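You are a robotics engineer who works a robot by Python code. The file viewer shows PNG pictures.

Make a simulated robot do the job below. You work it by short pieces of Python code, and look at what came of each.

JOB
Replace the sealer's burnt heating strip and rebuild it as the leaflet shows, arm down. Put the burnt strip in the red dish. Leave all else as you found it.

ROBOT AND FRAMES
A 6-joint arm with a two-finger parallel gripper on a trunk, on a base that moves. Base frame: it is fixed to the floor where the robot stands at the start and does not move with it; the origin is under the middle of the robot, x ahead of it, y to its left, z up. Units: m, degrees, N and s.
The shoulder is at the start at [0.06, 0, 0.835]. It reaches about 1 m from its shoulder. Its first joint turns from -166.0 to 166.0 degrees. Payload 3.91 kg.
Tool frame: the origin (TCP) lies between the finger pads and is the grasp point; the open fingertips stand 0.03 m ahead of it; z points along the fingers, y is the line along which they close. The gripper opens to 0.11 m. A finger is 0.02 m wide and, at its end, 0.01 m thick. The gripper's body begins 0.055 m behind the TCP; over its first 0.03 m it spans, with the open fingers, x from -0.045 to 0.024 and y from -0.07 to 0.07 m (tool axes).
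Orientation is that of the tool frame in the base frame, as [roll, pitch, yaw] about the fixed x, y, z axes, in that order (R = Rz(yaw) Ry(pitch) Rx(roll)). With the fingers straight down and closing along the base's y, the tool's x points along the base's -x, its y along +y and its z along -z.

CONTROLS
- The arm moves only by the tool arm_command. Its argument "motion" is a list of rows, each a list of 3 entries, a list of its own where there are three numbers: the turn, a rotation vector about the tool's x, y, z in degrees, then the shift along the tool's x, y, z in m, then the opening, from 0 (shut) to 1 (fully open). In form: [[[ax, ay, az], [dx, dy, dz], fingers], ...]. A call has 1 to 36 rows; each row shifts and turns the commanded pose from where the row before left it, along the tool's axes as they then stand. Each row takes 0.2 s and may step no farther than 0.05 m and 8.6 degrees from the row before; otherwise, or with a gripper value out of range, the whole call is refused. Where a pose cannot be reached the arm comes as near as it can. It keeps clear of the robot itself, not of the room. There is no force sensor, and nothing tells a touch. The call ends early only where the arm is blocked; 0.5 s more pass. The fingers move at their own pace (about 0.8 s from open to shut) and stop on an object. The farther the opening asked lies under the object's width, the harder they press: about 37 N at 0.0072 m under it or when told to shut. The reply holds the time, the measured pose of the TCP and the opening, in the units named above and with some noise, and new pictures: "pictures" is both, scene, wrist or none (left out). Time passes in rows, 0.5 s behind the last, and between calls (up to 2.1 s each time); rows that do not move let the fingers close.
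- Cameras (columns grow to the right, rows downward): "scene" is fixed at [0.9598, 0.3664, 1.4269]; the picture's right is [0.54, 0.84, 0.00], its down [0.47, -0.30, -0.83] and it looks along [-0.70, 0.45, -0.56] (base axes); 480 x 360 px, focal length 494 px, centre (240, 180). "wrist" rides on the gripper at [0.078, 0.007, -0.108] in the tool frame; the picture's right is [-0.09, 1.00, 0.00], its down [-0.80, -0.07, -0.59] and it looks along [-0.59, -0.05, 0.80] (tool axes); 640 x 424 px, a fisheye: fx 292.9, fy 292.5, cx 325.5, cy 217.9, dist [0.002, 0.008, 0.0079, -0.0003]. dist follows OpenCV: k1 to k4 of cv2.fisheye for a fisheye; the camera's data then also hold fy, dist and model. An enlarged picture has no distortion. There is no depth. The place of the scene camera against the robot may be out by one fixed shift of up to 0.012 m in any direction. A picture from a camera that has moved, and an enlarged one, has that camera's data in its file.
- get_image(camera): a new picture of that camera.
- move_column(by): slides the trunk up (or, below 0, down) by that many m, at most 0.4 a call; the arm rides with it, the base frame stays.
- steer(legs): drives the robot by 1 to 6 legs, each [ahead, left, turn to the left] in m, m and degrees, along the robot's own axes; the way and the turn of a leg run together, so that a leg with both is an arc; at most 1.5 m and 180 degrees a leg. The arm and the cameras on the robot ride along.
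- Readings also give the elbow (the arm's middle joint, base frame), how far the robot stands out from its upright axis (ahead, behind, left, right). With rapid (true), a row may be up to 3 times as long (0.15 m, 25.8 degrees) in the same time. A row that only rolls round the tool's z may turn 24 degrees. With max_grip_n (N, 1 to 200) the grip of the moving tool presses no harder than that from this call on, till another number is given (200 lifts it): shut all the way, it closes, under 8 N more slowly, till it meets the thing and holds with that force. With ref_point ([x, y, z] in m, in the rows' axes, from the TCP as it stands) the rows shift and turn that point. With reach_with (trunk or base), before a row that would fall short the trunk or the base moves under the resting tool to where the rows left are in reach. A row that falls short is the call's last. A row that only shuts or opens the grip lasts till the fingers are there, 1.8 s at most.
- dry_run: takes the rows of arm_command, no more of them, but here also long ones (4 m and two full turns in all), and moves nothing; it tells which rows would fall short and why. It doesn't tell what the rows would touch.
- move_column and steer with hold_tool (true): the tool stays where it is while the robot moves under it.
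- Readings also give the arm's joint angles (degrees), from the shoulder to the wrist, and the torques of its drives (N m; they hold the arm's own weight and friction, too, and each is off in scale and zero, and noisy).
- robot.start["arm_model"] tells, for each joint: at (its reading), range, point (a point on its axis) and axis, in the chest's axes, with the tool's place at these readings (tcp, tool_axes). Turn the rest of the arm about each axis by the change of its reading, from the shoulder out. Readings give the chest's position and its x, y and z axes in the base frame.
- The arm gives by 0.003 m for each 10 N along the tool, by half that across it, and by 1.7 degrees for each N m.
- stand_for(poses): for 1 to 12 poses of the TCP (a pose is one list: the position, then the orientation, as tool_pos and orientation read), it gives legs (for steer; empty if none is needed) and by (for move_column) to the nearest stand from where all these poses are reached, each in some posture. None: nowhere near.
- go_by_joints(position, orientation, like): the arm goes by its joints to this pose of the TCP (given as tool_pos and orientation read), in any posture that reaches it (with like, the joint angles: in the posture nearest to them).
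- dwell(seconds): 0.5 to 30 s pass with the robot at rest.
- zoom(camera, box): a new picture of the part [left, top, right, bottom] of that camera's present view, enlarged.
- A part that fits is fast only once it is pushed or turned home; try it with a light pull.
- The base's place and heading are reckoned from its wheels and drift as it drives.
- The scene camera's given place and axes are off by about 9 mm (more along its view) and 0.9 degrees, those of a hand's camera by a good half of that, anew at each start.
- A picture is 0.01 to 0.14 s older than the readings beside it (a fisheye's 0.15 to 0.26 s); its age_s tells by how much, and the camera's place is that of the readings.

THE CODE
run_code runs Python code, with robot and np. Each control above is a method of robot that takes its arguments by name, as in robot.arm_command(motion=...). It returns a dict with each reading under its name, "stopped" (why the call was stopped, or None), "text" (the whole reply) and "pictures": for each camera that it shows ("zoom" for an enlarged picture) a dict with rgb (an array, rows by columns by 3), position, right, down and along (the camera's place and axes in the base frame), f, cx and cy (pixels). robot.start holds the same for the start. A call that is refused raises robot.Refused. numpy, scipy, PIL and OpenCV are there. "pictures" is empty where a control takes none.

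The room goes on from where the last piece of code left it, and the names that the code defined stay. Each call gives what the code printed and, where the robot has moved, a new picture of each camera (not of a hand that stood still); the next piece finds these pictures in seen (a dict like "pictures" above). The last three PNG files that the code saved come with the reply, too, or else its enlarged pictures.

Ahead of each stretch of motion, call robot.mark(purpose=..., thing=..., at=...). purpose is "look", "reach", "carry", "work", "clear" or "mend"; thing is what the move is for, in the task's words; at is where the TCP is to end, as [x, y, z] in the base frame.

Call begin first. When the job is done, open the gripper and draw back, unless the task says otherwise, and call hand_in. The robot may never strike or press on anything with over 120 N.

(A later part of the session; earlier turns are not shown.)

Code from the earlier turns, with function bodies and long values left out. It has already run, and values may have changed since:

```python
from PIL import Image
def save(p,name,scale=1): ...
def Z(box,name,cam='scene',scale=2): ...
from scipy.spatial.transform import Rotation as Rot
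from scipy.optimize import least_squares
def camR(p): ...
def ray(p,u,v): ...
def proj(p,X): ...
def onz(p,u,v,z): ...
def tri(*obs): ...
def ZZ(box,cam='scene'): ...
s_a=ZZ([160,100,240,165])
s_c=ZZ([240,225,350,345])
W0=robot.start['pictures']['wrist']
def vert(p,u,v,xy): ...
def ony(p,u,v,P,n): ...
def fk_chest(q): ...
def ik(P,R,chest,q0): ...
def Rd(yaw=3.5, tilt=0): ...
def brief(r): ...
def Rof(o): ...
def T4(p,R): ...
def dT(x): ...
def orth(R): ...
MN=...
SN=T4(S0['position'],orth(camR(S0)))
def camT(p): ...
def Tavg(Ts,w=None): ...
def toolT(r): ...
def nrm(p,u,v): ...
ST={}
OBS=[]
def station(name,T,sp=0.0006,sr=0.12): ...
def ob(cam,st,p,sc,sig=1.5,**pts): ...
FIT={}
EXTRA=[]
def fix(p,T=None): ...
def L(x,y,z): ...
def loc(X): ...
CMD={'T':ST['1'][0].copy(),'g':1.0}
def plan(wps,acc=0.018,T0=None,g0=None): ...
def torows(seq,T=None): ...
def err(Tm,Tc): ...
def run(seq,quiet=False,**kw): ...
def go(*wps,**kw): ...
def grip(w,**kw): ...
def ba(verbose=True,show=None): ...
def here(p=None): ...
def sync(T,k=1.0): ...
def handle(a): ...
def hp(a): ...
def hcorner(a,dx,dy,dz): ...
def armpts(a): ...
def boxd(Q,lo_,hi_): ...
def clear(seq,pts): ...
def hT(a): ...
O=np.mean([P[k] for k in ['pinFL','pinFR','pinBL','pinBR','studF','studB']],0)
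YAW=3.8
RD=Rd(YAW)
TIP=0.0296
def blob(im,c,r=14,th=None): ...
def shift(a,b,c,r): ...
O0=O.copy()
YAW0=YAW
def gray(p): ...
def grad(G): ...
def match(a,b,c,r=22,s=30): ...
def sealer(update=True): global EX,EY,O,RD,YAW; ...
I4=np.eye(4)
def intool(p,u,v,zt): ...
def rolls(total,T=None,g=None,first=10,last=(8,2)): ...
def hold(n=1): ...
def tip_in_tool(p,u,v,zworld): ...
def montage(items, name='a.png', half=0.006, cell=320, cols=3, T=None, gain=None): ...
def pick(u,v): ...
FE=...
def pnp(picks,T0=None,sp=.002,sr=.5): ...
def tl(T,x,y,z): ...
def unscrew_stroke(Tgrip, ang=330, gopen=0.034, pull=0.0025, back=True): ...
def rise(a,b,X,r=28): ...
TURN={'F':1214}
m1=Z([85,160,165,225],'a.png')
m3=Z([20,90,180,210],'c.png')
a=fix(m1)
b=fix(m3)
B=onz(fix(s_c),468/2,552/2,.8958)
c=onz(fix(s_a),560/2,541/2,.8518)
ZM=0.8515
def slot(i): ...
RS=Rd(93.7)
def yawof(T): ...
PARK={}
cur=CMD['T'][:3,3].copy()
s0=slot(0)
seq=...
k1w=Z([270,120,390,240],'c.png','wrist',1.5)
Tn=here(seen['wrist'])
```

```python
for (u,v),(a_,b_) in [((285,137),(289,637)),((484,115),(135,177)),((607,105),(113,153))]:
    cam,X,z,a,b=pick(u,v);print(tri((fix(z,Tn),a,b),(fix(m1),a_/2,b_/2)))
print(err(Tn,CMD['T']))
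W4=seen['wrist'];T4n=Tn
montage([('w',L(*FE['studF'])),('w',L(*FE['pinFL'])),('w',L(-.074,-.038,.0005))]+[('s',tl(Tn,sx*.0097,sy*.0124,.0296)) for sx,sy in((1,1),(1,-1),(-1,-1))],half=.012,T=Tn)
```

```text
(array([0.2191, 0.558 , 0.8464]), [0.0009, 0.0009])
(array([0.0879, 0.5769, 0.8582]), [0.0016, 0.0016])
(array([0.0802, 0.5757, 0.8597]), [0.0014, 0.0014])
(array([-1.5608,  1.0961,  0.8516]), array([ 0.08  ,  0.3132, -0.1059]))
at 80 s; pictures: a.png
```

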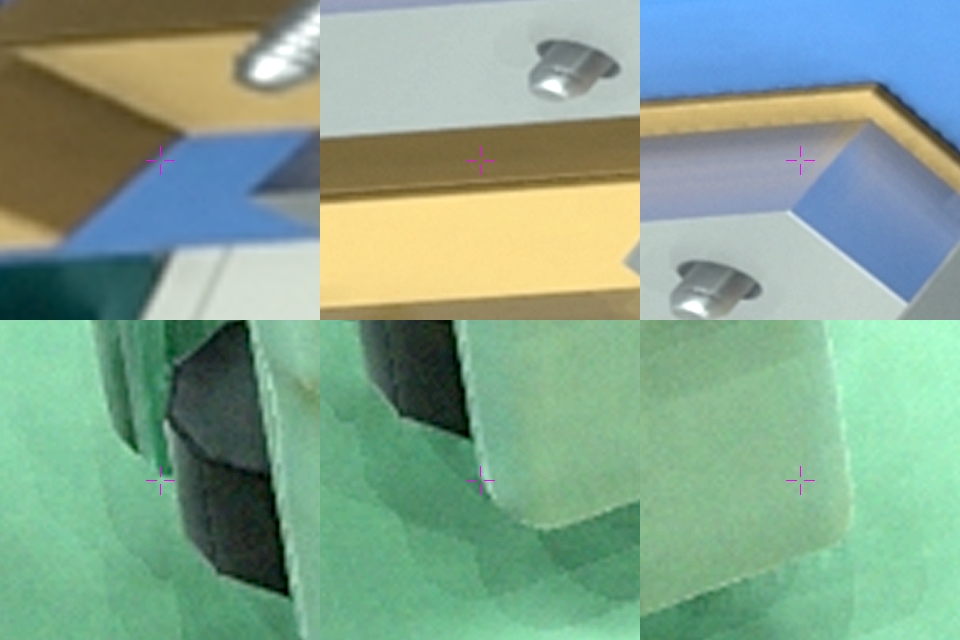

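```python
def shiftT(): return T4(O,Rot.from_euler('z',YAW,degrees=True).as_matrix())@np.linalg.inv(T4(O0,Rot.from_euler('z',YAW0,degrees=True).as_matrix()))
SHIFT={}
def ba(verbose=True,show=None):
    sts=list(ST); cnt={}
    for o in OBS:
        if o[2][0]!='T': cnt.setdefault(o[2],set()).add((o[0],o[1] if o[0]=='w' else None))
    pts=[k for k in cnt if len(cnt[k])>1]
    obs=[o for o in OBS if o[2][0]=='T' or o[2] in pts]
    onS=lambda k:k[:3] in('pin','stu','bar','cov','pos','sea')
    Sh=[np.linalg.inv(SHIFT[o[1]]) if (o[1] in SHIFT and onS(o[2])) else I4 for o in obs]
    T0={s:ST[s][0] for s in sts};P0=[]
    for k in pts:
        A=np.zeros((3,3));b=np.zeros(3)
        for o,H in zip(obs,Sh):
            if o[2]==k:
                C=H@(FIT['S'] if o[0]=='s' else T0[o[1]]@FIT['M']);d=C[:3,:3]@o[3];Mx=np.eye(3)-np.outer(d,d);A+=Mx;b+=Mx@C[:3,3]
        P0.append(np.linalg.solve(A,b))
    n0=15;n=n0+6*len(sts)
    def un(x): return MN@dT(x[:6]),SN@dT(x[6:12]),{s:ST[s][0]@dT(x[n0+6*i:n0+6+6*i]) for i,s in enumerate(sts)},dict(zip(pts,x[n:].reshape(-1,3)))
    def f(x,detail=False):
        M,S,Ts,P=un(x);res=[];Cs={s:Ts[s]@M for s in sts}
        for o,H in zip(obs,Sh):
            k=o[2]
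            if k[0]=='T':
                w=float(k[3:] or 110.1)/2000+x[14]
                X=(Ts[o[1]]@np.array([(1 if k[2]=='p' else -1)*(0.01+x[12]),(1 if k[1]=='p' else -1)*w,0.03+x[13],1]))[:3]
            else: X=P[k]
            C=S if o[0]=='s' else Cs[o[1]]
            if H is not I4: C=H@C
            c=(X-C[:3,3])@C[:3,:3];c/=np.sqrt(c@c);res.append((c-o[3])/o[4])
        if detail: return res
        res+= [x[:3]/np.array([.004,.004,.007]),x[3:6]/np.radians(.5),x[6:9]/np.array([.01,.01,.02]),x[9:12]/np.radians(.8),[x[12]/.001,x[13]/.0007,x[14]/.001]]
        res+=[x[n0+6*i:n0+6+6*i]/ST[s][1] for i,s in enumerate(sts)]
        for e in EXTRA: res.append(np.atleast_1d(e(P,Ts)))
        return np.concatenate(res)
    x0=np.r_[np.zeros(n),np.ravel(P0)];x0[:15]=FIT['x'][:15]
    s=least_squares(f,x0,x_scale=1e-3,loss='soft_l1',f_scale=2,max_nfev=30)
    M,S,Ts,P=un(s.x);cov=np.linalg.inv(s.jac.T@s.jac);sd=np.sqrt(np.diag(cov))
    FIT.update(M=M,S=S,Ts=Ts,P=P,x=s.x)
    print('cost',round(s.cost,1),'mount',s.x[:3]*1e3,np.degrees(s.x[3:6]),'sd',(sd[:3]*1e3).round(1),np.degrees(sd[3:6]).round(2));print('scene',s.x[6:9]*1e3,np.degrees(s.x[9:12]),'finger',s.x[12:15]*1e3)
    for i,k in enumerate(pts):
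        if show is None or k in show: print(' ',k,P[k],(sd[n+3*i:n+3*i+3]*1e3).round(1))
    print('bad',[(o[0],o[1],o[2],round(float(np.linalg.norm(e)),1)) for o,e in zip(obs,f(s.x,True)) if np.linalg.norm(e)>2.5])
    print('stations',{k:((s.x[n0+6*i:n0+3+6*i]*1e3).round(1).tolist(),np.degrees(s.x[n0+3+6*i:n0+6+6*i]).round(2).tolist()) for i,k in enumerate(sts)})
def obm(st,sig=0.0006,**pts):
    for k,(u,v) in pts.items():
        cam,X,z,a,b=pick(u,v);OBS.append((cam,st,k,nrm(z,a,b),sig))
station('4',Tn,sr=.2);SHIFT['4']=shiftT()
for k in '0123': ST[k][1][5]=max(ST[k][1][5],np.radians(.3))
ST['4'][1][5]=np.radians(.4)
obm('4',.001,studF=(250,78),pinFL=(548,92),covFL=(876,86),barFLo=(791,211))
obm('4',.0005,**{'Tpp23.1':(165,474)})
montage([('w',np.array([0.2191,0.558,0.8464])),('w',np.array([0.0877,0.5784,0.8586])),('w',np.array([0.007,0.5735,0.857])),('s',np.array([0.007,0.5735,0.857])),('w',np.array([-0.135,0.565,0.857])),('s',np.array([-0.135,0.565,0.857]))],half=.012,T=Tn)
```

```text
at 80 s; pictures: a.png
```

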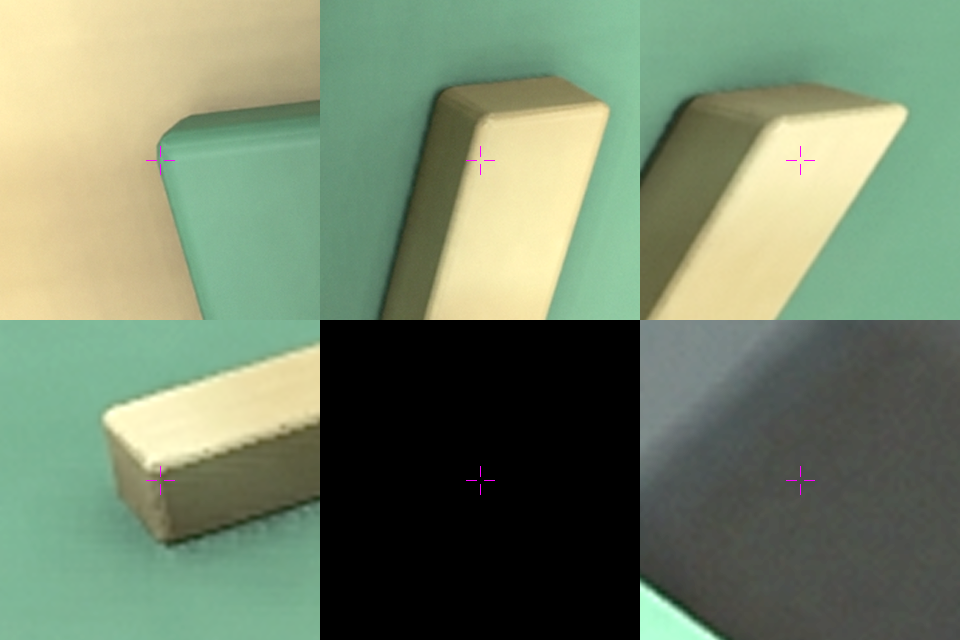

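```python
obm('4',.002,matC=(163,143),stk4=(484,115),stk4b=(607,105),stk3=(775,119),stk3b=(906,108))
obm(None,.0004,stk3=(153,470),stk3b=(103,414))
ob('s',None,m1,2,2,matC=(289,637),stk4=(135,177),stk4b=(113,153))
ob('w','0',W0,1,1,matC=(341.5,94.5))
EXTRA.append(lambda P,Ts: np.array([P['stk4'][2]-P['matC'][2]-.0065,P['stk3'][2]-P['stk4'][2],P['stk3b'][2]-P['stk4'][2],P['stk4b'][2]-P['stk4'][2],P['blkR'][2]-P['stk4'][2],P['blkL'][2]-P['stk4'][2]])/0.0007)
ba(show=['matC','stk4','stk4b','stk3','stk3b','blkR','blkL','ringR','studF','studB','pinFL','pinFR','pinBL','pinBR','covFL','barFLo'])
```

```text
cost 44.6 mount [ 1.4317 -0.2356  6.432 ] [-0.1336 -0.541   0.4275] sd [0.5 0.6 0.8] [0.17 0.16 0.09]
scene [5.5789 5.8132 4.8104] [-0.0591  0.2403 -0.493 ] finger [-0.1841 -0.9195  1.1839]
  studF [0.4142 0.6877 0.9185] [0.5 0.4 0.9]
  pinFL [0.3535 0.6837 0.9062] [0.4 0.4 0.9]
  pinFR [0.4746 0.6917 0.906 ] [0.7 0.6 1. ]
  barFLo [0.3423 0.6751 0.9035] [0.4 0.4 0.9]
  covFL [0.3406 0.672  0.8952] [0.4 0.4 0.9]
  ringR [0.1408 0.8553 0.8563] [1.5 1.3 1.5]
  blkR [0.084  0.866  0.8546] [1.6 1.4 1.4]
  blkL [-0.0372  0.8581  0.8545] [2.1 1.6 1.5]
  pinBL [0.3502 0.7381 0.9059] [0.5 0.4 0.9]
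  studB [0.4106 0.7421 0.9185] [0.5 0.5 0.9]
  pinBR [0.471  0.7461 0.9057] [0.7 0.6 1. ]
  matC [0.2203 0.5573 0.8471] [0.6 0.6 1.2]
  stk4 [0.0834 0.5779 0.8546] [1.1 0.8 1.4]
  stk4b [0.0743 0.5772 0.8551] [1.2 0.8 1.5]
  stk3 [0.0031 0.5725 0.8547] [1.9 1.  1.5]
  stk3b [-0.0066  0.5718  0.8548] [2.  1.  1.6]
bad [('s', '4', 'Tpp23.1', 7.3)]
stations {'0': ([-0.3, -0.9, 0.1], [0.04, -0.02, 0.03]), '1': ([-0.1, -0.4, -0.3], [0.0, -0.01, -0.02]), '2': ([1.1, 0.3, 0.3], [-0.07, 0.05, 0.01]), '3': ([-0.1, -0.1, 0.6], [0.02, -0.02, 0.11]), '4': ([-0.2, -0.2, -3.2], [0.11, -0.05, -0.01])}
at 80 s; pictures: none, as the robot has not moved
```

```python
r=robot.dwell(seconds=0.5);CMD['r']=r;print(r['time'],r['tool_pos'],r['orientation'])
Wn=robot.get_image(camera='wrist')['pictures']['wrist']
for c in [(240,97),(490,135),(585,138),(150,262),(50,315)]: print(match(W4,Wn,c,12,8))
print(err(here(Wn),CMD['T']))
```

```text
80.3 [0.1741, 0.6014, 0.8901] [179.7, 0.1, -86.4]
(array([-2.3051,  3.0763]), np.float32(0.967338))
(array([3.7502, 4.7138]), np.float32(0.9759222))
(array([4.1472, 4.8345]), np.float32(0.9839858))
(array([-2.7301,  5.2678]), np.float32(0.885523))
(array([-2.618 ,  4.2191]), np.float32(0.94151205))
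(array([-1.4511,  0.9678,  1.217 ]), array([ 0.0911,  0.31  , -0.0721]))
at 80 s; pictures: scene, wrist
```

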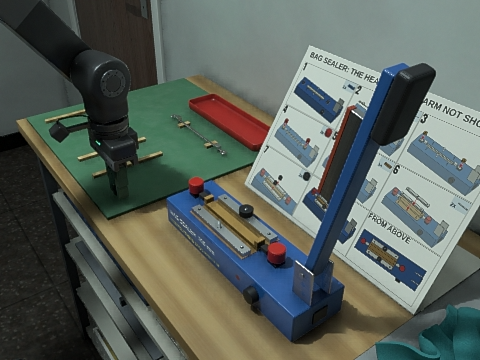

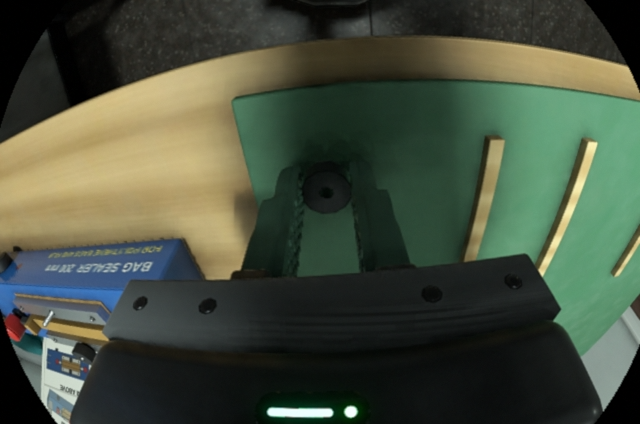

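```python
def settle():
    r=robot.dwell(seconds=0.5);r0=CMD['r'];CMD['r']=r
    Wn=robot.get_image(camera='wrist')['pictures']['wrist']
    T=Tavg([toolT(r),toolT(r0),camT(Wn)@np.linalg.inv(MN)]);e=err(T,CMD['T']);print('settled err mm',e[0].round(1),'deg',e[1].round(2),'tq',r['joint torques'],'w',r['gripper_width'])
    CMD['m']=T;return T
T5=Tavg([Tn,here(Wn)]);station('5',T5,sr=.15);SHIFT['5']=shiftT()
# lagging wrist views get a loose place of their own; the scene's views of the fingers keep the readings
for k in '234':
    ST[k+'s']=(ST[k][0].copy(),np.r_[[.0007,.0007,.0012],np.radians([.15]*3)])
    ST[k][1][:3]=[.002,.002,.006];ST[k][1][3:]=np.radians(.4)
OBS[:]=[(o[0],o[1]+'s',*o[2:]) if (o[0]=='s' and o[1] in('2','3','4')) else o for o in OBS]
P=FIT['P']
montage([('w',P['matC']),('w',P['stk4']),('w',P['stk3']),('w',L(*FE['studF'])),('w',L(*FE['pinFL'])),('w',L(-.074,-.038,.0005)),('s',tl(T5,.0097,.0124,.0296)),('w',tl(T5,.0097,.0124,.0296)),('w',tl(T5,.0097,-.0124,.0296))],half=.012,T=T5)
```

```text
at 80 s; pictures: a.png
```

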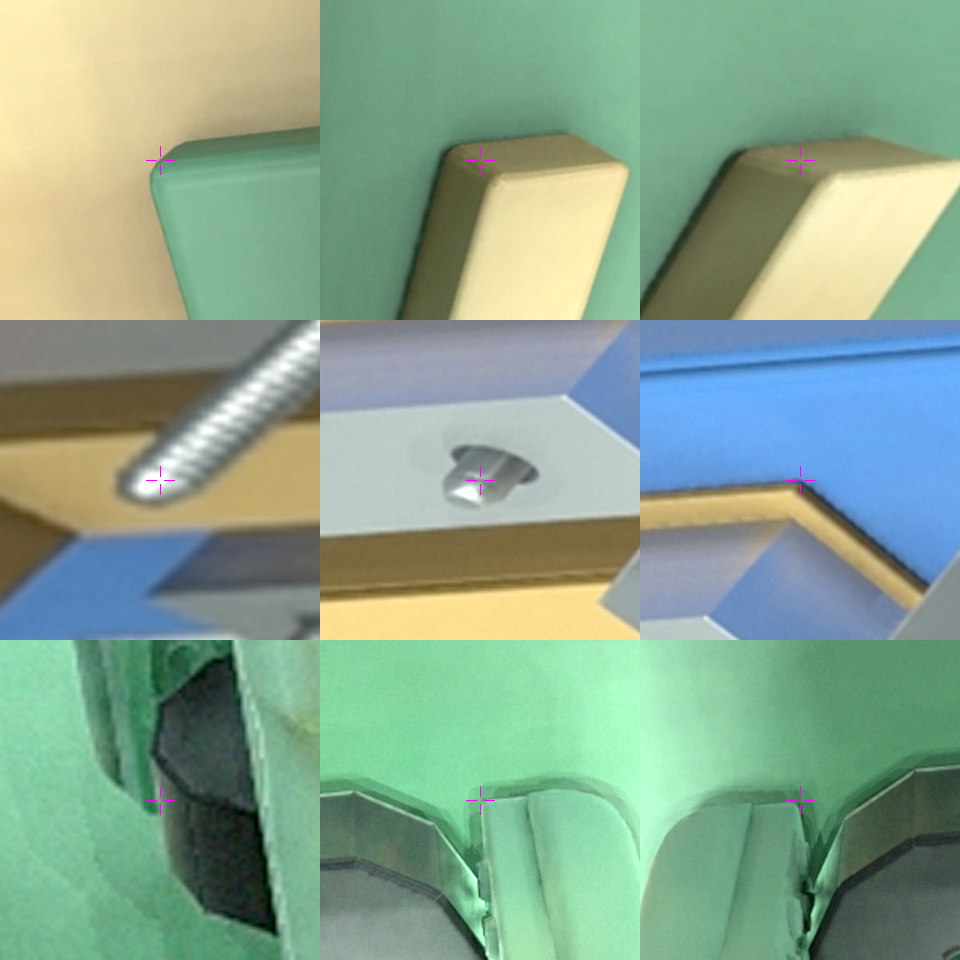

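```python
obm('5',.002,matC=(155,175),stk4=(497,177),stk4b=(626,166),stk3=(831,175))
obm('5',.001,studF=(132,489),pinFL=(460,497),covFL=(797,485),barFLo=(708,615))
obm('5',.0005,**{'Tpp23.1':(154,814)})
OBS[:]=[o for o in OBS if not(o[1]=='4s')];ST.pop('4s')
obm('5',.0015,**{'Tpp23.1':(484,800),'Tmp23.1':(797,803)})
ba(show=['matC','stk4','stk4b','stk3','stk3b','blkR','blkL','ringR','studF','studB','pinFL','pinFR','pinBL','pinBR','covFL','barFLo'])
```

```text
cost 20.1 mount [ 1.1623 -0.4024  7.8253] [ 0.0097 -0.456   0.4148] sd [0.4 0.6 0.7] [0.18 0.14 0.09]
scene [ 7.194   7.3807 10.0866] [ 0.0455  0.1183 -0.4136] finger [-0.244  -0.1975  0.9768]
  studF [0.4135 0.6882 0.9182] [0.6 0.5 0.9]
  pinFL [0.3531 0.6841 0.9063] [0.5 0.4 0.9]
  pinFR [0.4735 0.6921 0.9056] [0.7 0.6 0.9]
  barFLo [0.342  0.6756 0.9035] [0.5 0.4 0.8]
  covFL [0.3402 0.6726 0.8951] [0.5 0.4 0.9]
  ringR [0.1409 0.8547 0.8568] [1.5 1.2 1.4]
  blkR [0.0841 0.8655 0.855 ] [1.6 1.3 1.3]
  blkL [-0.037   0.8577  0.8549] [2.1 1.5 1.3]
  pinBL [0.3497 0.7382 0.9058] [0.6 0.5 0.9]
  studB [0.4099 0.7422 0.9182] [0.6 0.5 0.9]
  pinBR [0.4699 0.7462 0.9054] [0.8 0.7 0.9]
  matC [0.2204 0.5583 0.8477] [0.6 0.5 1. ]
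  stk4 [0.0829 0.579  0.8549] [0.9 0.7 1.2]
  stk4b [0.0738 0.5783 0.8553] [1.1 0.8 1.3]
  stk3 [0.0018 0.5736 0.8548] [1.8 0.9 1.4]
  stk3b [-0.0079  0.5731  0.8549] [1.9 0.9 1.4]
bad []
stations {'0': ([-1.3, -0.4, -0.0], [0.02, -0.04, -0.04]), '1': ([-0.0, -0.3, -0.2], [0.0, -0.0, 0.01]), '2': ([1.0, 0.7, 0.6], [-0.03, 0.11, -0.04]), '3': ([0.6, 0.4, 0.5], [0.05, -0.09, 0.14]), '4': ([-0.8, -0.5, -5.4], [-0.07, 0.1, 0.05]), '5': ([-0.2, -0.1, 0.2], [-0.0, 0.03, -0.05]), '2s': ([0.0, -0.2, 0.1], [0.01, -0.01, 0.02]), '3s': ([0.1, -0.0, -0.3], [0.02, -0.01, 0.01])}
at 80 s; pictures: none, as the robot has not moved
```

```python
P=FIT['P'];O0=np.mean([P[k] for k in FE],0);O0[2]=0.8950;sealer()
ZM=0.8482;TIP=0.0298
print(CMD['r']['joint torques'])
cur=CMD['T'][:3,3].copy()
r=go(dict(p=cur+[0,0,-.008],v=.005,r=0),dict(p=cur+[0,0,-.0108],v=.002))
```

```text
sealer shift mm [ 0.7  -2.72] deg 0.821 n 8 res 0.4
[-1.11, -21.44, -2.71, -6.89, -0.75, 0.01, 0.09]
t 81.1 rows 4 pos [0.1745, 0.6016, 0.8794] w 0.0231 err mm [-0.9  1.6  1.1] deg [ 0.19  0.21 -0.1 ] tq [-2.36, -19.49, -2.66, -4.45, -0.3, 0.2, 0.14]
at 81 s; pictures: scene, wrist, 185_zoom.png, 186_zoom.png, 187_zoom.png
```

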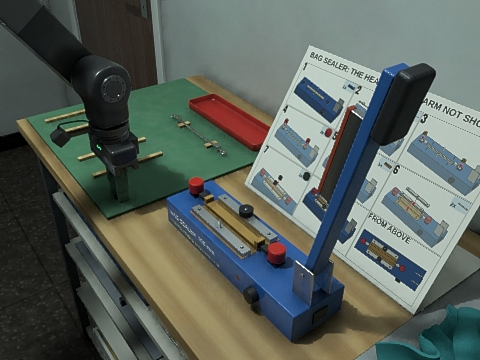

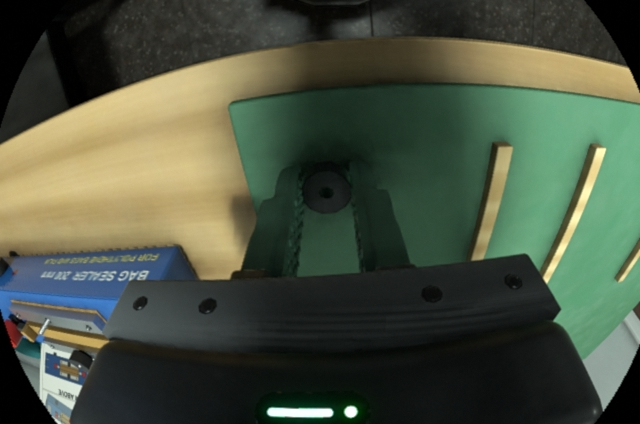

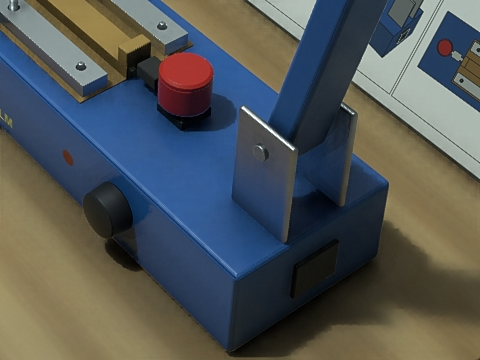

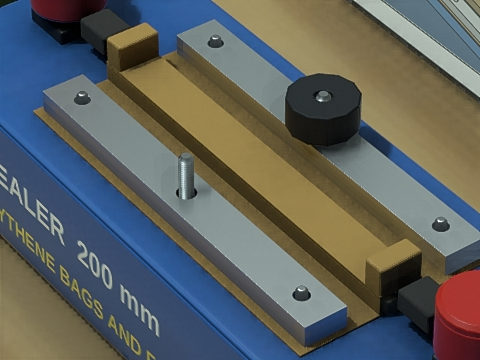

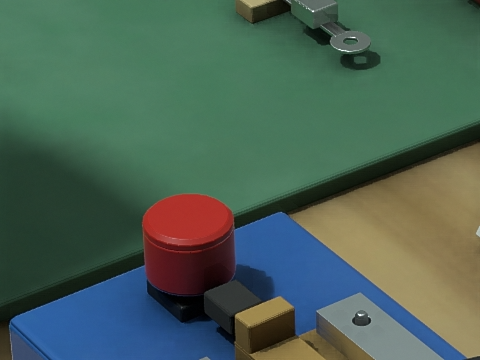

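```python
def tiny(): Image.fromarray(np.zeros((8,8,3),'uint8')).save('a.png')
CMD['T']=T4(CMD['T'][:3,3]+[-.0005,.0007,.0005],Rot.from_rotvec(np.radians([0,.27,0])).as_matrix()@CMD['T'][:3,:3])
PARK['kF']=T4(CMD['T'][:3,3]+[0,0,.0012],RS)
cur=CMD['T'][:3,3].copy()
robot.mark(purpose='clear',thing="front black knob",at=(cur+[0,0,.04]).tolist())
run([(T4(cur+[0,0,.001],CMD['T'][:3,:3]),0),(T4(cur+[0,0,.001],CMD['T'][:3,:3]),.036/.11)])
pB=L(0,.027,.0112+TIP);Rb=Rd(YAW-75)
robot.mark(purpose='reach',thing="back black knob",at=pB.tolist())
seq=plan([dict(p=cur+[0,0,.025],v=.02,r=.005),dict(p=cur+[0.02,0.01,.10],R=Rd(75),r=.04),dict(p=pB+[0,0,.05],R=Rd(YAW-68),r=.025),dict(p=pB+[0,0,.016],R=Rb,v=.02,r=.003),dict(p=pB,v=.01)])
r=run(seq);Tm=settle();print(r['joint angles'])
montage([('w',L(*FE[k])) for k in ['studB','pinBL','pinBR','studF','pinFL','pinFR']])
```

```text
t 81.8 rows 2 pos [0.1748, 0.6004, 0.8807] w 0.0362 err mm [-0.1 -0.3  0.9] deg [ 0.19 -0.16 -0.5 ] tq [-1.28, -21.59, -2.61, -6.58, -0.63, 0.08, 0.19]
t 87.2 rows 25 pos [0.4116, 0.7387, 0.9366] w 0.0362 err mm [ 1.5 -0.6  0.6] deg [ 0.09  0.03 -0.22] tq [-1.8, -28.72, -2.66, -9.35, -1.04, -0.04, 0.14]
settled err mm [ 1.1 -0.8  0.3] deg [ 0.1   0.02 -0.14] tq [-1.23, -29.44, -2.79, -9.28, -1.04, -0.04, 0.19] w 0.0362
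[-75.6, 50.7, 0.0, 68.5, 0.1, 60.6, 146.0]
at 88 s; pictures: scene, wrist, a.png
```

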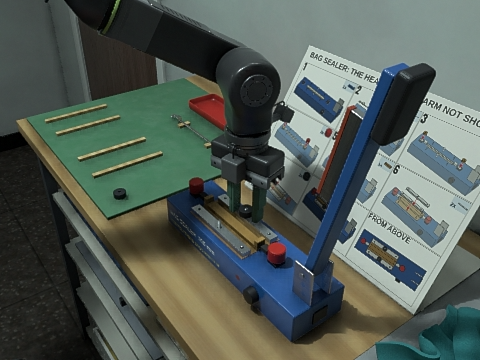

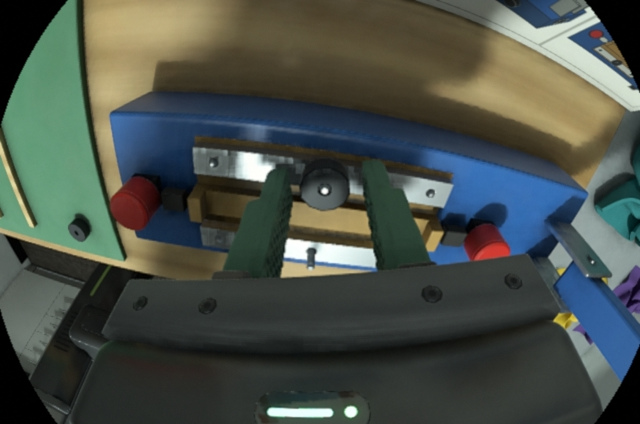

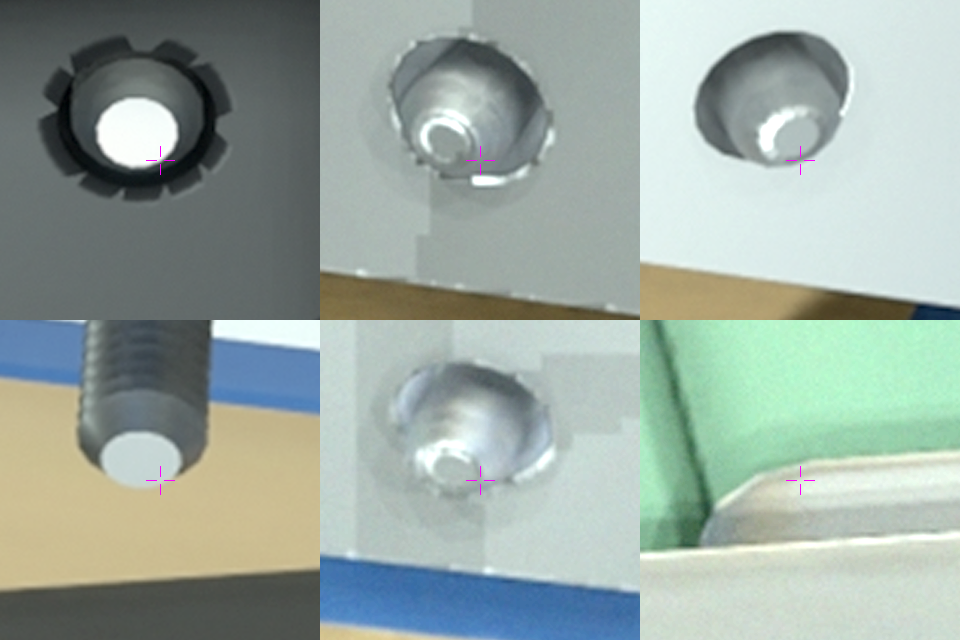

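```python
Tv=pnp([(137,132),(445,142),(794,136),(141,459),(449,468)])
d=L(0,.027,0)-Tv[:3,3];d[2]=0;print('shift',d*1e3)
OFF=Tv[:3,3]-CMD['T'][:3,3]   # true - commanded near the sealer
pg=CMD['T'][:3,3]+d
robot.mark(purpose='work',thing="back black knob",at=pg.tolist())
Ta=T4(pg,CMD['T'][:3,:3]);run([(Ta,CMD['g']),(Ta,0)])
unscrew_stroke(pg,ang=311,pull=.002,back=False);TURN['B']=311
for i in range(3):
    pg=pg+[0,0,.00072]
    r=unscrew_stroke(pg,pull=.0022);TURN['B']+=330
    if r['joint torques'][1]>-30.2: print('light?');break
print(TURN);sealer()
a=ZZ([270,120,390,240],'wrist');Image.fromarray(np.clip(shift(a,a,(301,390),60)[:,:960]*2,0,255).astype('uint8')).resize((400,400)).save('a.png')
```

```text
pnp - cmd: mm [ 1.11 -1.07 -0.53] deg [-0.08 -0.05 -0.19] res(0.1mm) [1.8 1.3 1.8 1.9 1. ]
  tcp loc mm [ 1.03 25.85 40.47]
shift [-1.1149  1.0677  0.    ]
t 88.6 rows 2 pos [0.4098, 0.741, 0.937] w 0.0232 err mm [0.8 0.6 1. ] deg [-0.03  0.09 -0.12] tq [-0.23, -29.75, -2.48, -10.03, -1.25, -0.03, 0.15]
t 92.3 rows 17 pos [0.4105, 0.74, 0.9385] w 0.0233 err mm [ 1.5 -0.4  0.5] deg [ 0.14  0.04 -0.22] tq [-2.15, -32.5, -2.45, -10.89, -1.01, -0.06, 0.11]
t 97.3 rows 20 pos [0.4104, 0.74, 0.9369] w 0.0233 err mm [ 1.4 -0.4  0.2] deg [-0.1   0.1  -0.42] tq [-1.03, -30.39, -2.51, -9.63, -1.46, -0.22, 0.15]
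t 101.2 rows 18 pos [0.4098, 0.7405, 0.9358] w 0.0233 err mm [ 0.8  0.1 -3.1] deg [ 0.26 -0.15 -0.12] tq [-2.53, -32.23, -2.74, -11.11, -1.1, -0.11, 0.21]
t 106.0 rows 20 pos [0.4097, 0.7407, 0.9357] w 0.0231 err mm [ 0.7  0.3 -1.7] deg [-0.1   0.1  -0.32] tq [-1.59, -30.27, -2.44, -9.12, -1.17, -0.18, 0.2]
t 109.9 rows 18 pos [0.4105, 0.7388, 0.9379] w 0.0232 err mm [ 1.5 -1.6 -1.7] deg [ 0.09 -0.05 -0.42] tq [-2.0, -32.22, -2.48, -11.49, -1.39, -0.12, 0.15]
t 114.8 rows 20 pos [0.4103, 0.7384, 0.9377] w 0.0232 err mm [ 1.3 -2.  -0.5] deg [-0.1  -0.   -0.22] tq [-1.05, -29.54, -2.62, -9.77, -1.04, -0.07, 0.15]
t 118.9 rows 18 pos [0.4104, 0.7384, 0.9384] w 0.0232 err mm [ 1.4 -2.  -2. ] deg [-0.07  0.27 -0.52] tq [0.16, -34.59, -2.39, -10.83, -2.29, -0.18, 0.26]
{'F': 1544, 'B': 1301}
sealer shift mm [ 0.7  -2.73] deg 0.821 n 8 res 0.41
at 119 s; pictures: scene, wrist, a.png
```

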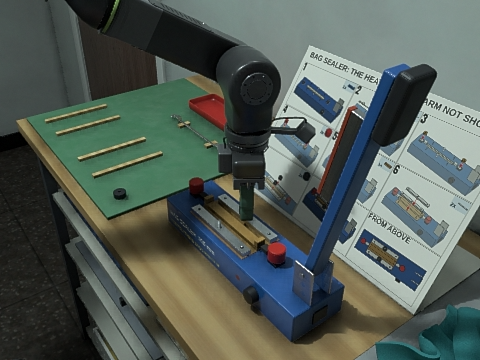

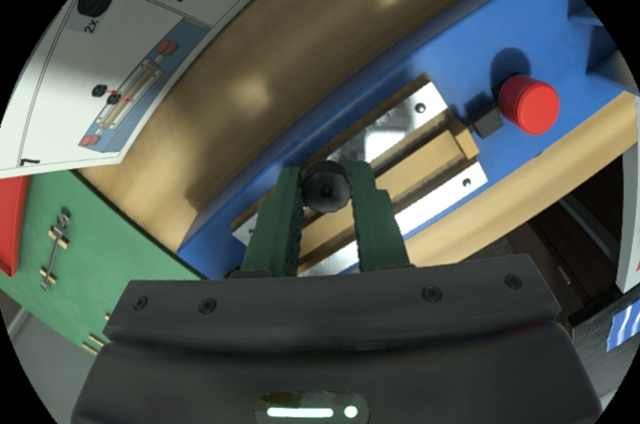

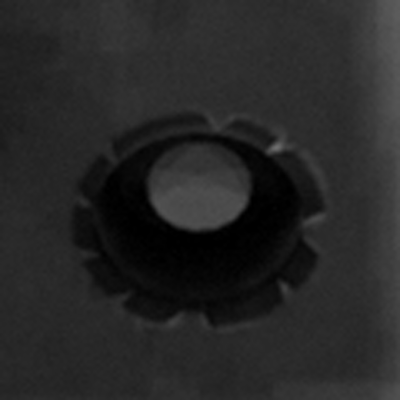

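```python
pg=pg+[0,0,.00072];g=.034/.11
Ta=T4(pg,CMD['T'][:3,:3]);s=[(Ta,0),(Ta,g)]+rolls(-270,Ta,g,last=(8,));Ta=s[-1][0]
run(s+[(Ta,g),(Ta,0)])
Tb=T4(pg+[0,0,.002],CMD['T'][:3,:3])
r=run([(Tb,0)]+rolls(165,Tb,0,last=(8,2)));TURN['B']+=165
a=ZZ([270,120,390,240],'wrist');Image.fromarray(np.clip(shift(a,a,(301,390),60)[:,:960]*2,0,255).astype('uint8')).resize((400,400)).save('a.png')
```

```text
t 123.2 rows 17 pos [0.4104, 0.7389, 0.9381] w 0.0232 err mm [ 1.4 -1.5 -0.8] deg [ 0.12 -0.19 -0.82] tq [-1.18, -29.72, -2.47, -9.32, -1.06, 0.02, 0.14]
t 125.9 rows 11 pos [0.4108, 0.7392, 0.9417] w 0.0232 err mm [ 1.8 -1.2  0.8] deg [ 0.14  0.   -0.52] tq [-1.83, -28.89, -2.55, -9.95, -1.08, -0.11, 0.23]
at 126 s; pictures: scene, wrist, a.png
```

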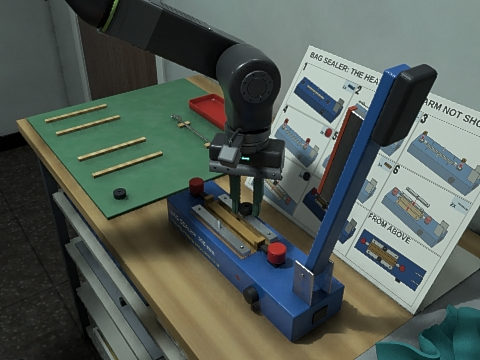

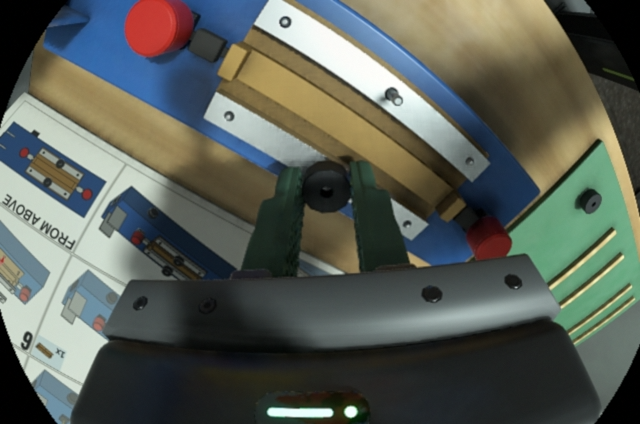

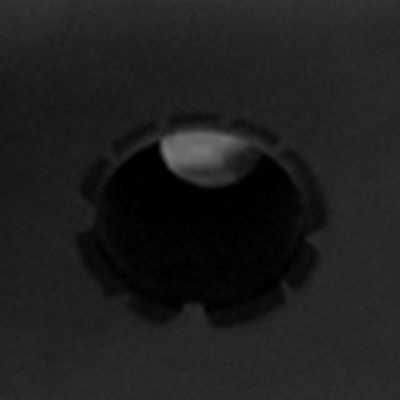

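```python
pw=fix(k1w,I4)
for u,v in [(630,357),(683,350),(720,346),(765,353),(790,380),(805,410),(820,470),(835,560),(920,573)]:
    print((ony(pw,u/1.5,v/1.5,np.array([.0098,0,0]),np.array([1.,0,0]))*1e3-[0,23.1/2,0]).round(1),end=' ')
print()
for u,v in [(246,395),(195,395),(150,397),(110,415),(80,470),(60,550),(50,622)]:
    print((ony(pw,u/1.5,v/1.5,np.array([.0098,0,0]),np.array([1.,0,0]))*1e3+[0,23.1/2,0]).round(1),end=' ')
print()
def setdown(name,xy,zc,R,lift=.014,high=.10,thing='',pre=.004,over=.0008):
    cur=CMD['T'][:3,3].copy();p=np.array([xy[0],xy[1],zc])
    robot.mark(purpose='carry',thing=thing,at=p.tolist())
    seq=plan([dict(p=cur+[0,0,lift],v=.008,r=.002),dict(p=cur+[0,0,lift+.03],r=.015),dict(p=[p[0],p[1],ZM+high],R=R,r=.04),dict(p=p+[0,0,pre],v=.03,r=0.001),dict(p=p+[0,0,pre-.001],v=.004)])
    r0=run(seq)
    r=go(dict(p=p-[0,0,over],v=.002))
    print('torque change',np.round(np.array(r['joint torques'])-r0['joint torques'],1))
    PARK[name]=T4(p,R)
setdown('kB',slot(1),PARK['kF'][2,3],RS,thing="back black knob");tiny()
```

```text
[ 9.8  1.  29.9] [ 9.8  4.4 30.2] [ 9.8  6.8 30.3] [ 9.8  9.5 28.7] [ 9.8 10.6 24.6] [ 9.8 11.  20.4] [ 9.8 10.9 12.8] [ 9.8 10.4  2.7] [ 9.8 14.7  0.6] 
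[ 9.8 -1.  29.3] [ 9.8 -4.5 30. ] [ 9.8 -7.5 30.3] [ 9.8 -9.9 28.2] [  9.8 -10.9  20.9] [  9.8 -10.7  11.1] [  9.8 -10.2   3.1] 
t 128.5 rows 11 pos [0.1718, 0.6424, 0.8829] w 0.0232 err mm [-1.   2.4 -0.1] deg [ 0.1   0.01 -0.4 ] tq [-1.09, -24.02, -2.38, -7.23, -0.83, -0.04, 0.13]
t 129.1 rows 2 pos [0.1719, 0.6426, 0.882] w 0.0232 err mm [-0.9  2.6  2.8] deg [ 0.09  0.11 -0.4 ] tq [-0.3, -22.23, -2.77, -5.96, -1.05, -0.04, 0.18]
torque change [ 0.8  1.8 -0.4  1.3 -0.2  0.   0. ]
at 129 s; pictures: scene, wrist, a.png
```

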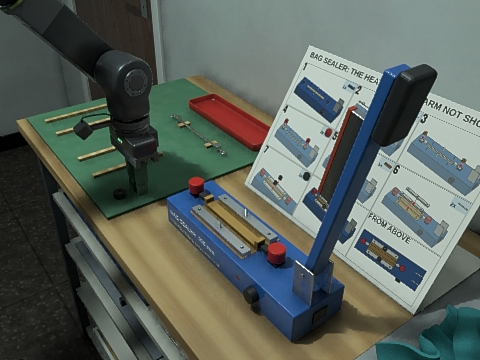

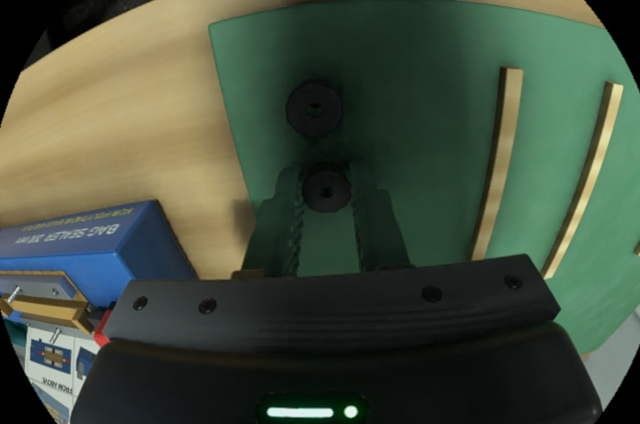

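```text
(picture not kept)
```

```python
def letgo(w,thing,up=.001):
    cur=CMD['T'][:3,3].copy()
    robot.mark(purpose='clear',thing=thing,at=(cur+[0,0,.04]).tolist())
    T=T4(cur+[0,0,up],CMD['T'][:3,:3]);return run([(T,0),(T,w/.11)],quiet=True)
def travel(p,R,g,thing,purpose='reach',lift=.025,high=.975,appr=.025,vend=.02,vlift=.02):
    cur=CMD['T'][:3,3].copy();p=np.array(p)
    robot.mark(purpose=purpose,thing=thing,at=p.tolist())
    w=[dict(p=cur+[0,0,lift],v=vlift,r=.003),dict(p=[cur[0],cur[1],max(high,cur[2]+lift+.005)],r=.035),dict(p=[p[0],p[1],max(high,p[2]+appr+.005)],R=R,r=.03),dict(p=p+[0,0,.008],v=vend+.01,r=.001),dict(p=p,v=vend)]
    if g is not None: w[1]['g']=g
    return run(plan(w))
PARK['kB'][2,3]+=.001
letgo(.036,"back black knob",up=.002)
pb=L(0,-.027,.0125+TIP)-OFF
travel(pb,Rd(YAW+.3),.0185,"front bar",high=.985)
Tm=settle()
montage([('w',L(*FE[k])) for k in ['studF','pinFL','pinFR','studB','pinBL','pinBR']],T=Tm)
k1w=Z([270,120,390,240],'c.png','wrist',1.5)
```

```text
t 133.8 rows 16 pos [0.414, 0.6852, 0.9394] w 0.0183 err mm [ 0.6 -1.4  1.6] deg [-0.   -0.   -1.02] tq [-1.74, -26.75, -2.55, -9.19, -1.12, -0.05, 0.2]
settled err mm [ 0.4 -1.   0.9] deg [ 0.05 -0.   -0.93] tq [-1.54, -27.13, -2.63, -9.01, -0.89, 0.03, 0.14] w 0.0183
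at 134 s; pictures: scene, wrist, a.png, c.png
```

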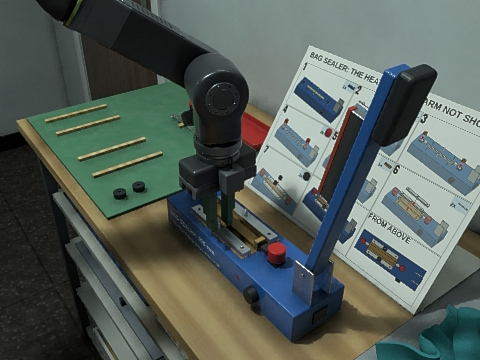

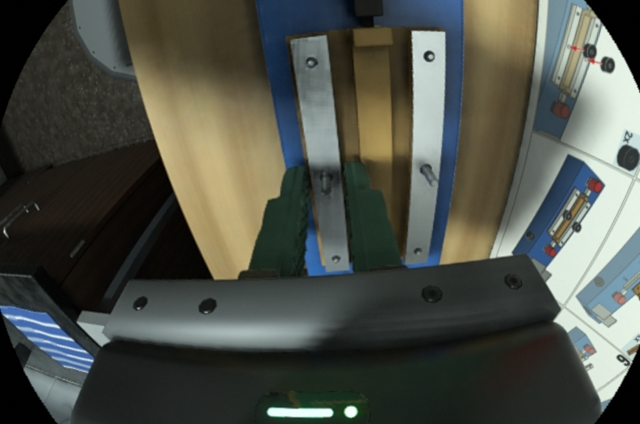

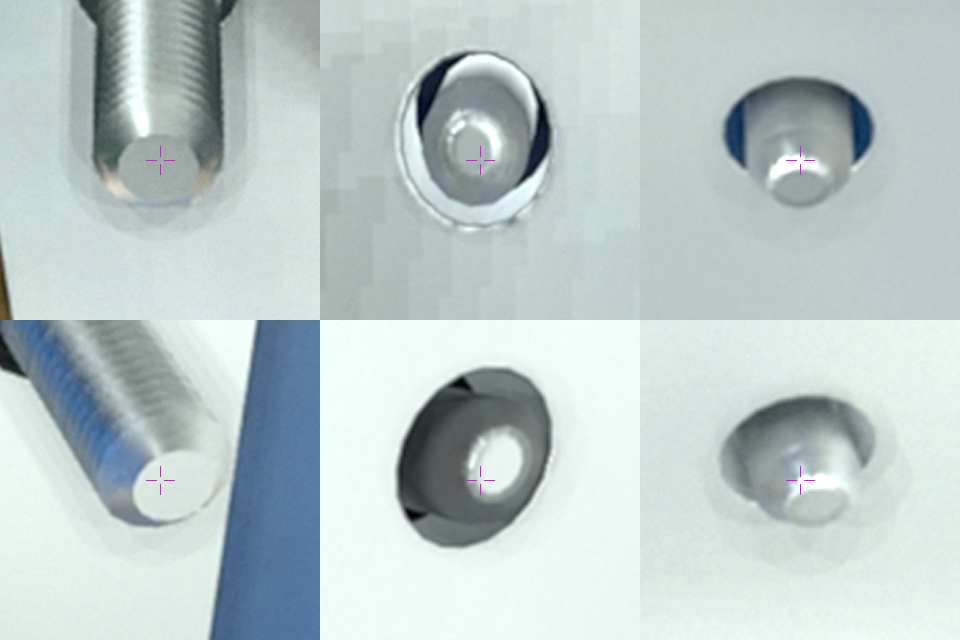

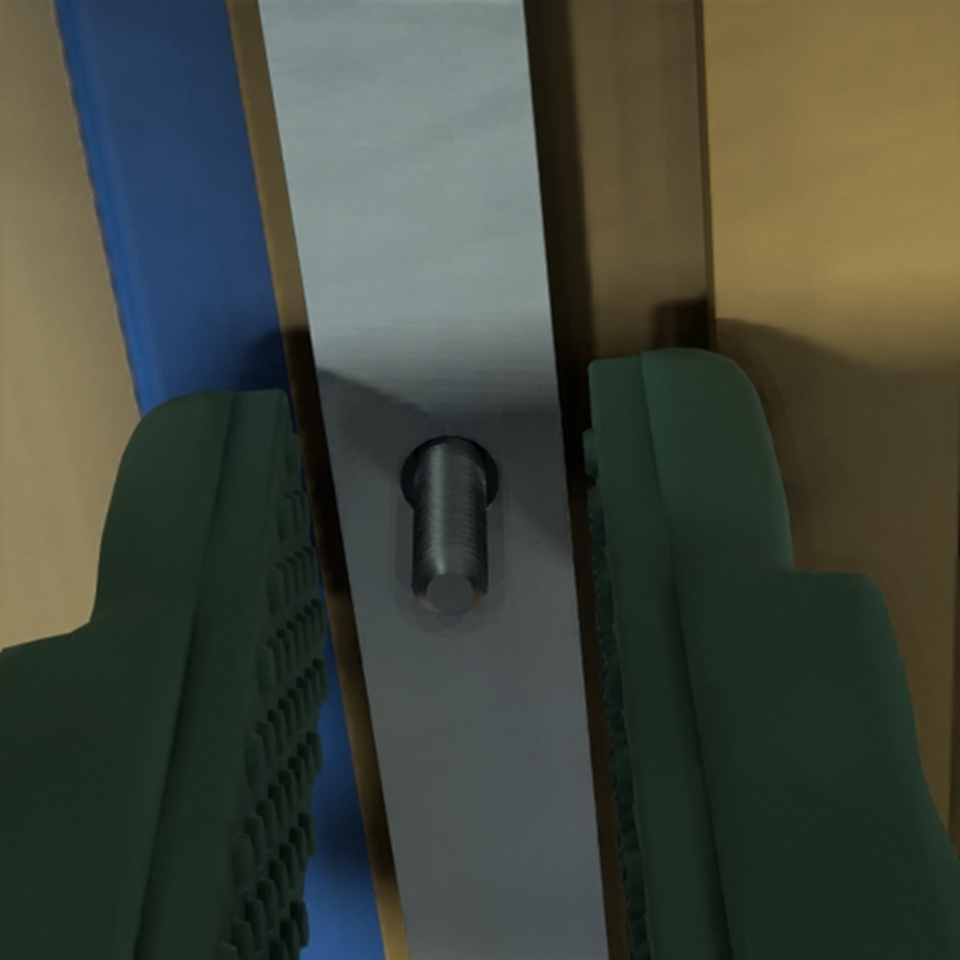

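```python
Tv=pnp([(158,168),(471,149),(801,186),(175,485),(502,462),(818,506)],Tm)
print('yaw local',yawof(Tv)-YAW)
pw=fix(k1w,Tv)
for nm,z,pts in [('bar outer',.0085,[(262,0),(320,385),(395,880)]),('bar inner',.0085,[(523,0),(557,380),(605,900)]),('ridge top',.008,[(703,0),(714,300)]),('ridge foot',.0004,[(693,0),(705,290)]),('flange',.0004,[(228,0),(280,320)])]:
    print(nm,[(loc(onz(pw,u/1.5,v/1.5,O[2]+z))[:2]*1e3).round(2) for u,v in pts])
PARK['kF']=T4([0.1745,0.6014,0.8803],Rd(93.5));PARK['kB']=T4([0.1718,0.6425,0.8810],Rd(93.3))
tiny()
```

```text
pnp - cmd: mm [ 0.73  0.12 -1.81] deg [-0.14  0.14 -0.05] res(0.1mm) [0.7 1.5 0.4 1.6 1.8 0.4]
  tcp loc mm [  0.05 -26.77  41.93]
yaw local -0.6809088444602169
bar outer [array([-33.77, -34.69]), array([ -8.18, -34.86]), array([ 34.61, -35.11])]
bar inner [array([-32.04, -19.04]), array([ -6.82, -19.02]), array([ 38.4 , -18.87])]
ridge top [array([-30.7 ,  -8.22]), array([-11.19,  -8.31])]
ridge foot [array([-28.39,  -8.27]), array([-8.53, -8.32])]
flange [array([-31.64, -37.8 ]), array([ -9.52, -37.88])]
at 134 s; pictures: a.png
```

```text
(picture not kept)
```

```python
CMD['T']=Tv.copy()
r0=CMD['r']
r=go(dict(p=L(0,-.0277,.0105+TIP),R=RD,v=.002,r=0),dict(p=L(0,-.0277,.0044+TIP),v=.002))
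Tm=settle()
k1w=Z([270,120,390,240],'c.png','wrist',1.5)
```

```text
t 135.6 rows 6 pos [0.4147, 0.6841, 0.9303] w 0.0183 err mm [ 0.2 -0.7  1.1] deg [-0.   -0.    0.38] tq [-1.63, -27.0, -2.37, -8.81, -0.92, -0.12, 0.21]
settled err mm [-0.1  0.   1.4] deg [0.04 0.03 0.43] tq [-1.08, -27.07, -2.24, -8.9, -0.95, -0.06, 0.12] w 0.0183
at 136 s; pictures: scene, wrist, c.png
```

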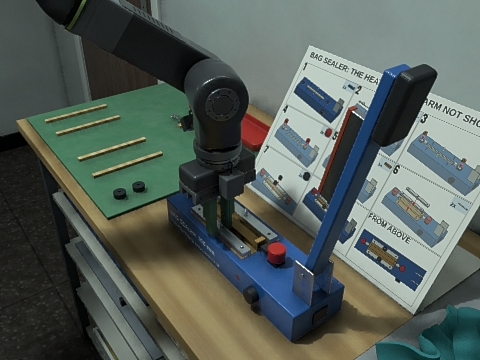

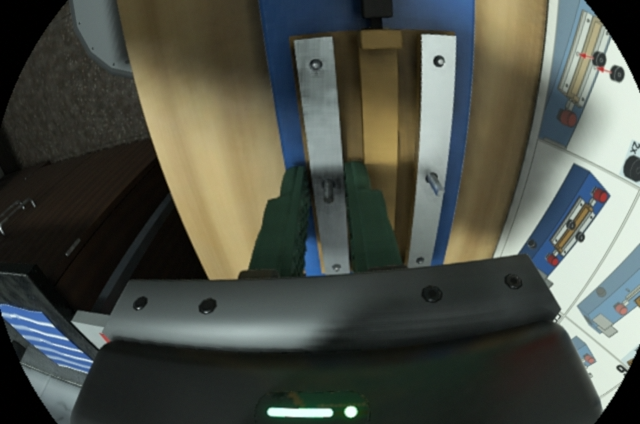

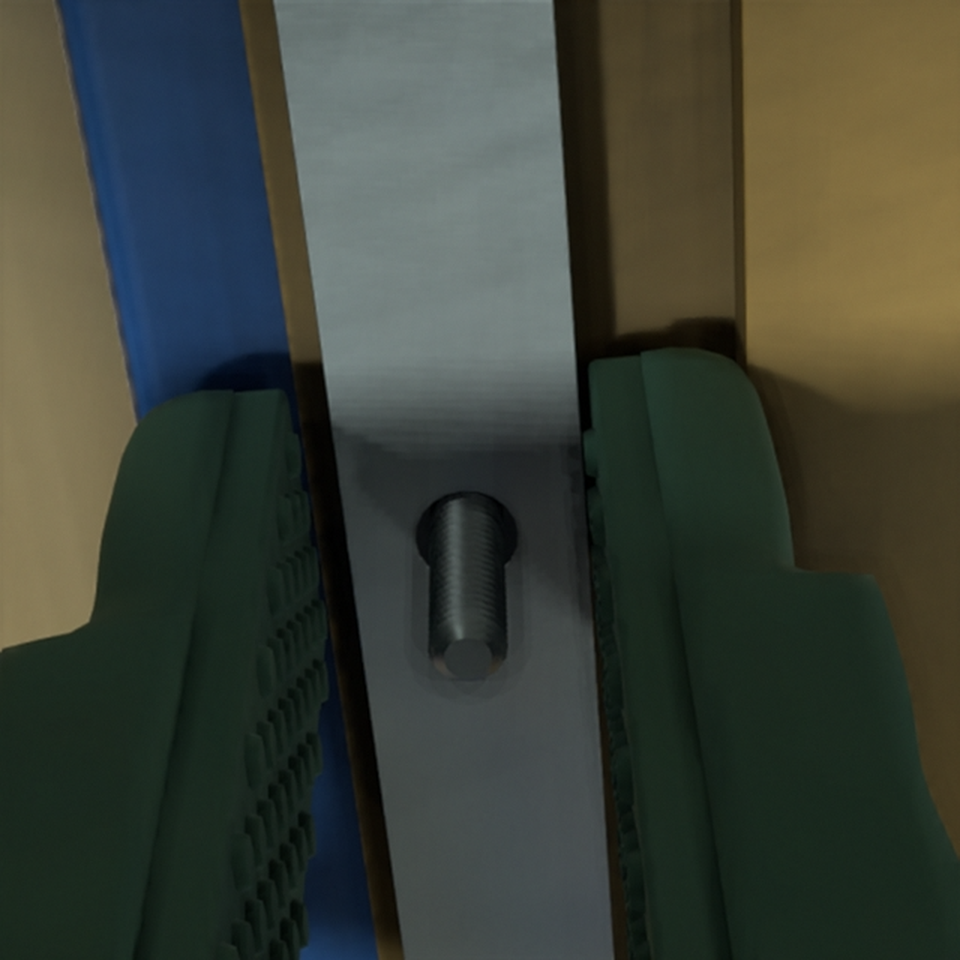

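```python
Ta=T4(L(0,-.027,.0044+TIP),RD)
r=run([(CMD['T'].copy(),0),(Ta,0)]);settle()
REF={'barF':(robot.get_image(camera='wrist')['pictures']['wrist'],ZZ([270,120,390,240],'wrist'))}
robot.mark(purpose='carry',thing="front bar",at=[0.0365,0.595,0.889])
r=go(dict(p=L(0,-.027,.0044+TIP+.012),v=.004,r=0),dict(p=L(0,-.027,.0044+TIP+.030),v=.008))
k1=Z([185,180,275,260],'b.png')
```

```text
t 137.1 rows 2 pos [0.4146, 0.6856, 0.9308] w 0.0152 err mm [0.1 0.1 1.6] deg [-0.   -0.    0.38] tq [-1.37, -27.55, -2.57, -8.16, -0.89, 0.0, 0.16]
settled err mm [-0.3 -0.1  1.8] deg [0.02 0.03 0.43] tq [-0.82, -26.96, -2.79, -8.69, -0.96, 0.02, 0.2] w 0.0152
t 139.3 rows 6 pos [0.4135, 0.685, 0.9608] w 0.0152 err mm [-1.  -0.5  1.6] deg [-0.   -0.    0.38] tq [-1.67, -26.15, -2.61, -9.33, -1.1, 0.02, 0.2]
at 139 s; pictures: scene, wrist, b.png
```

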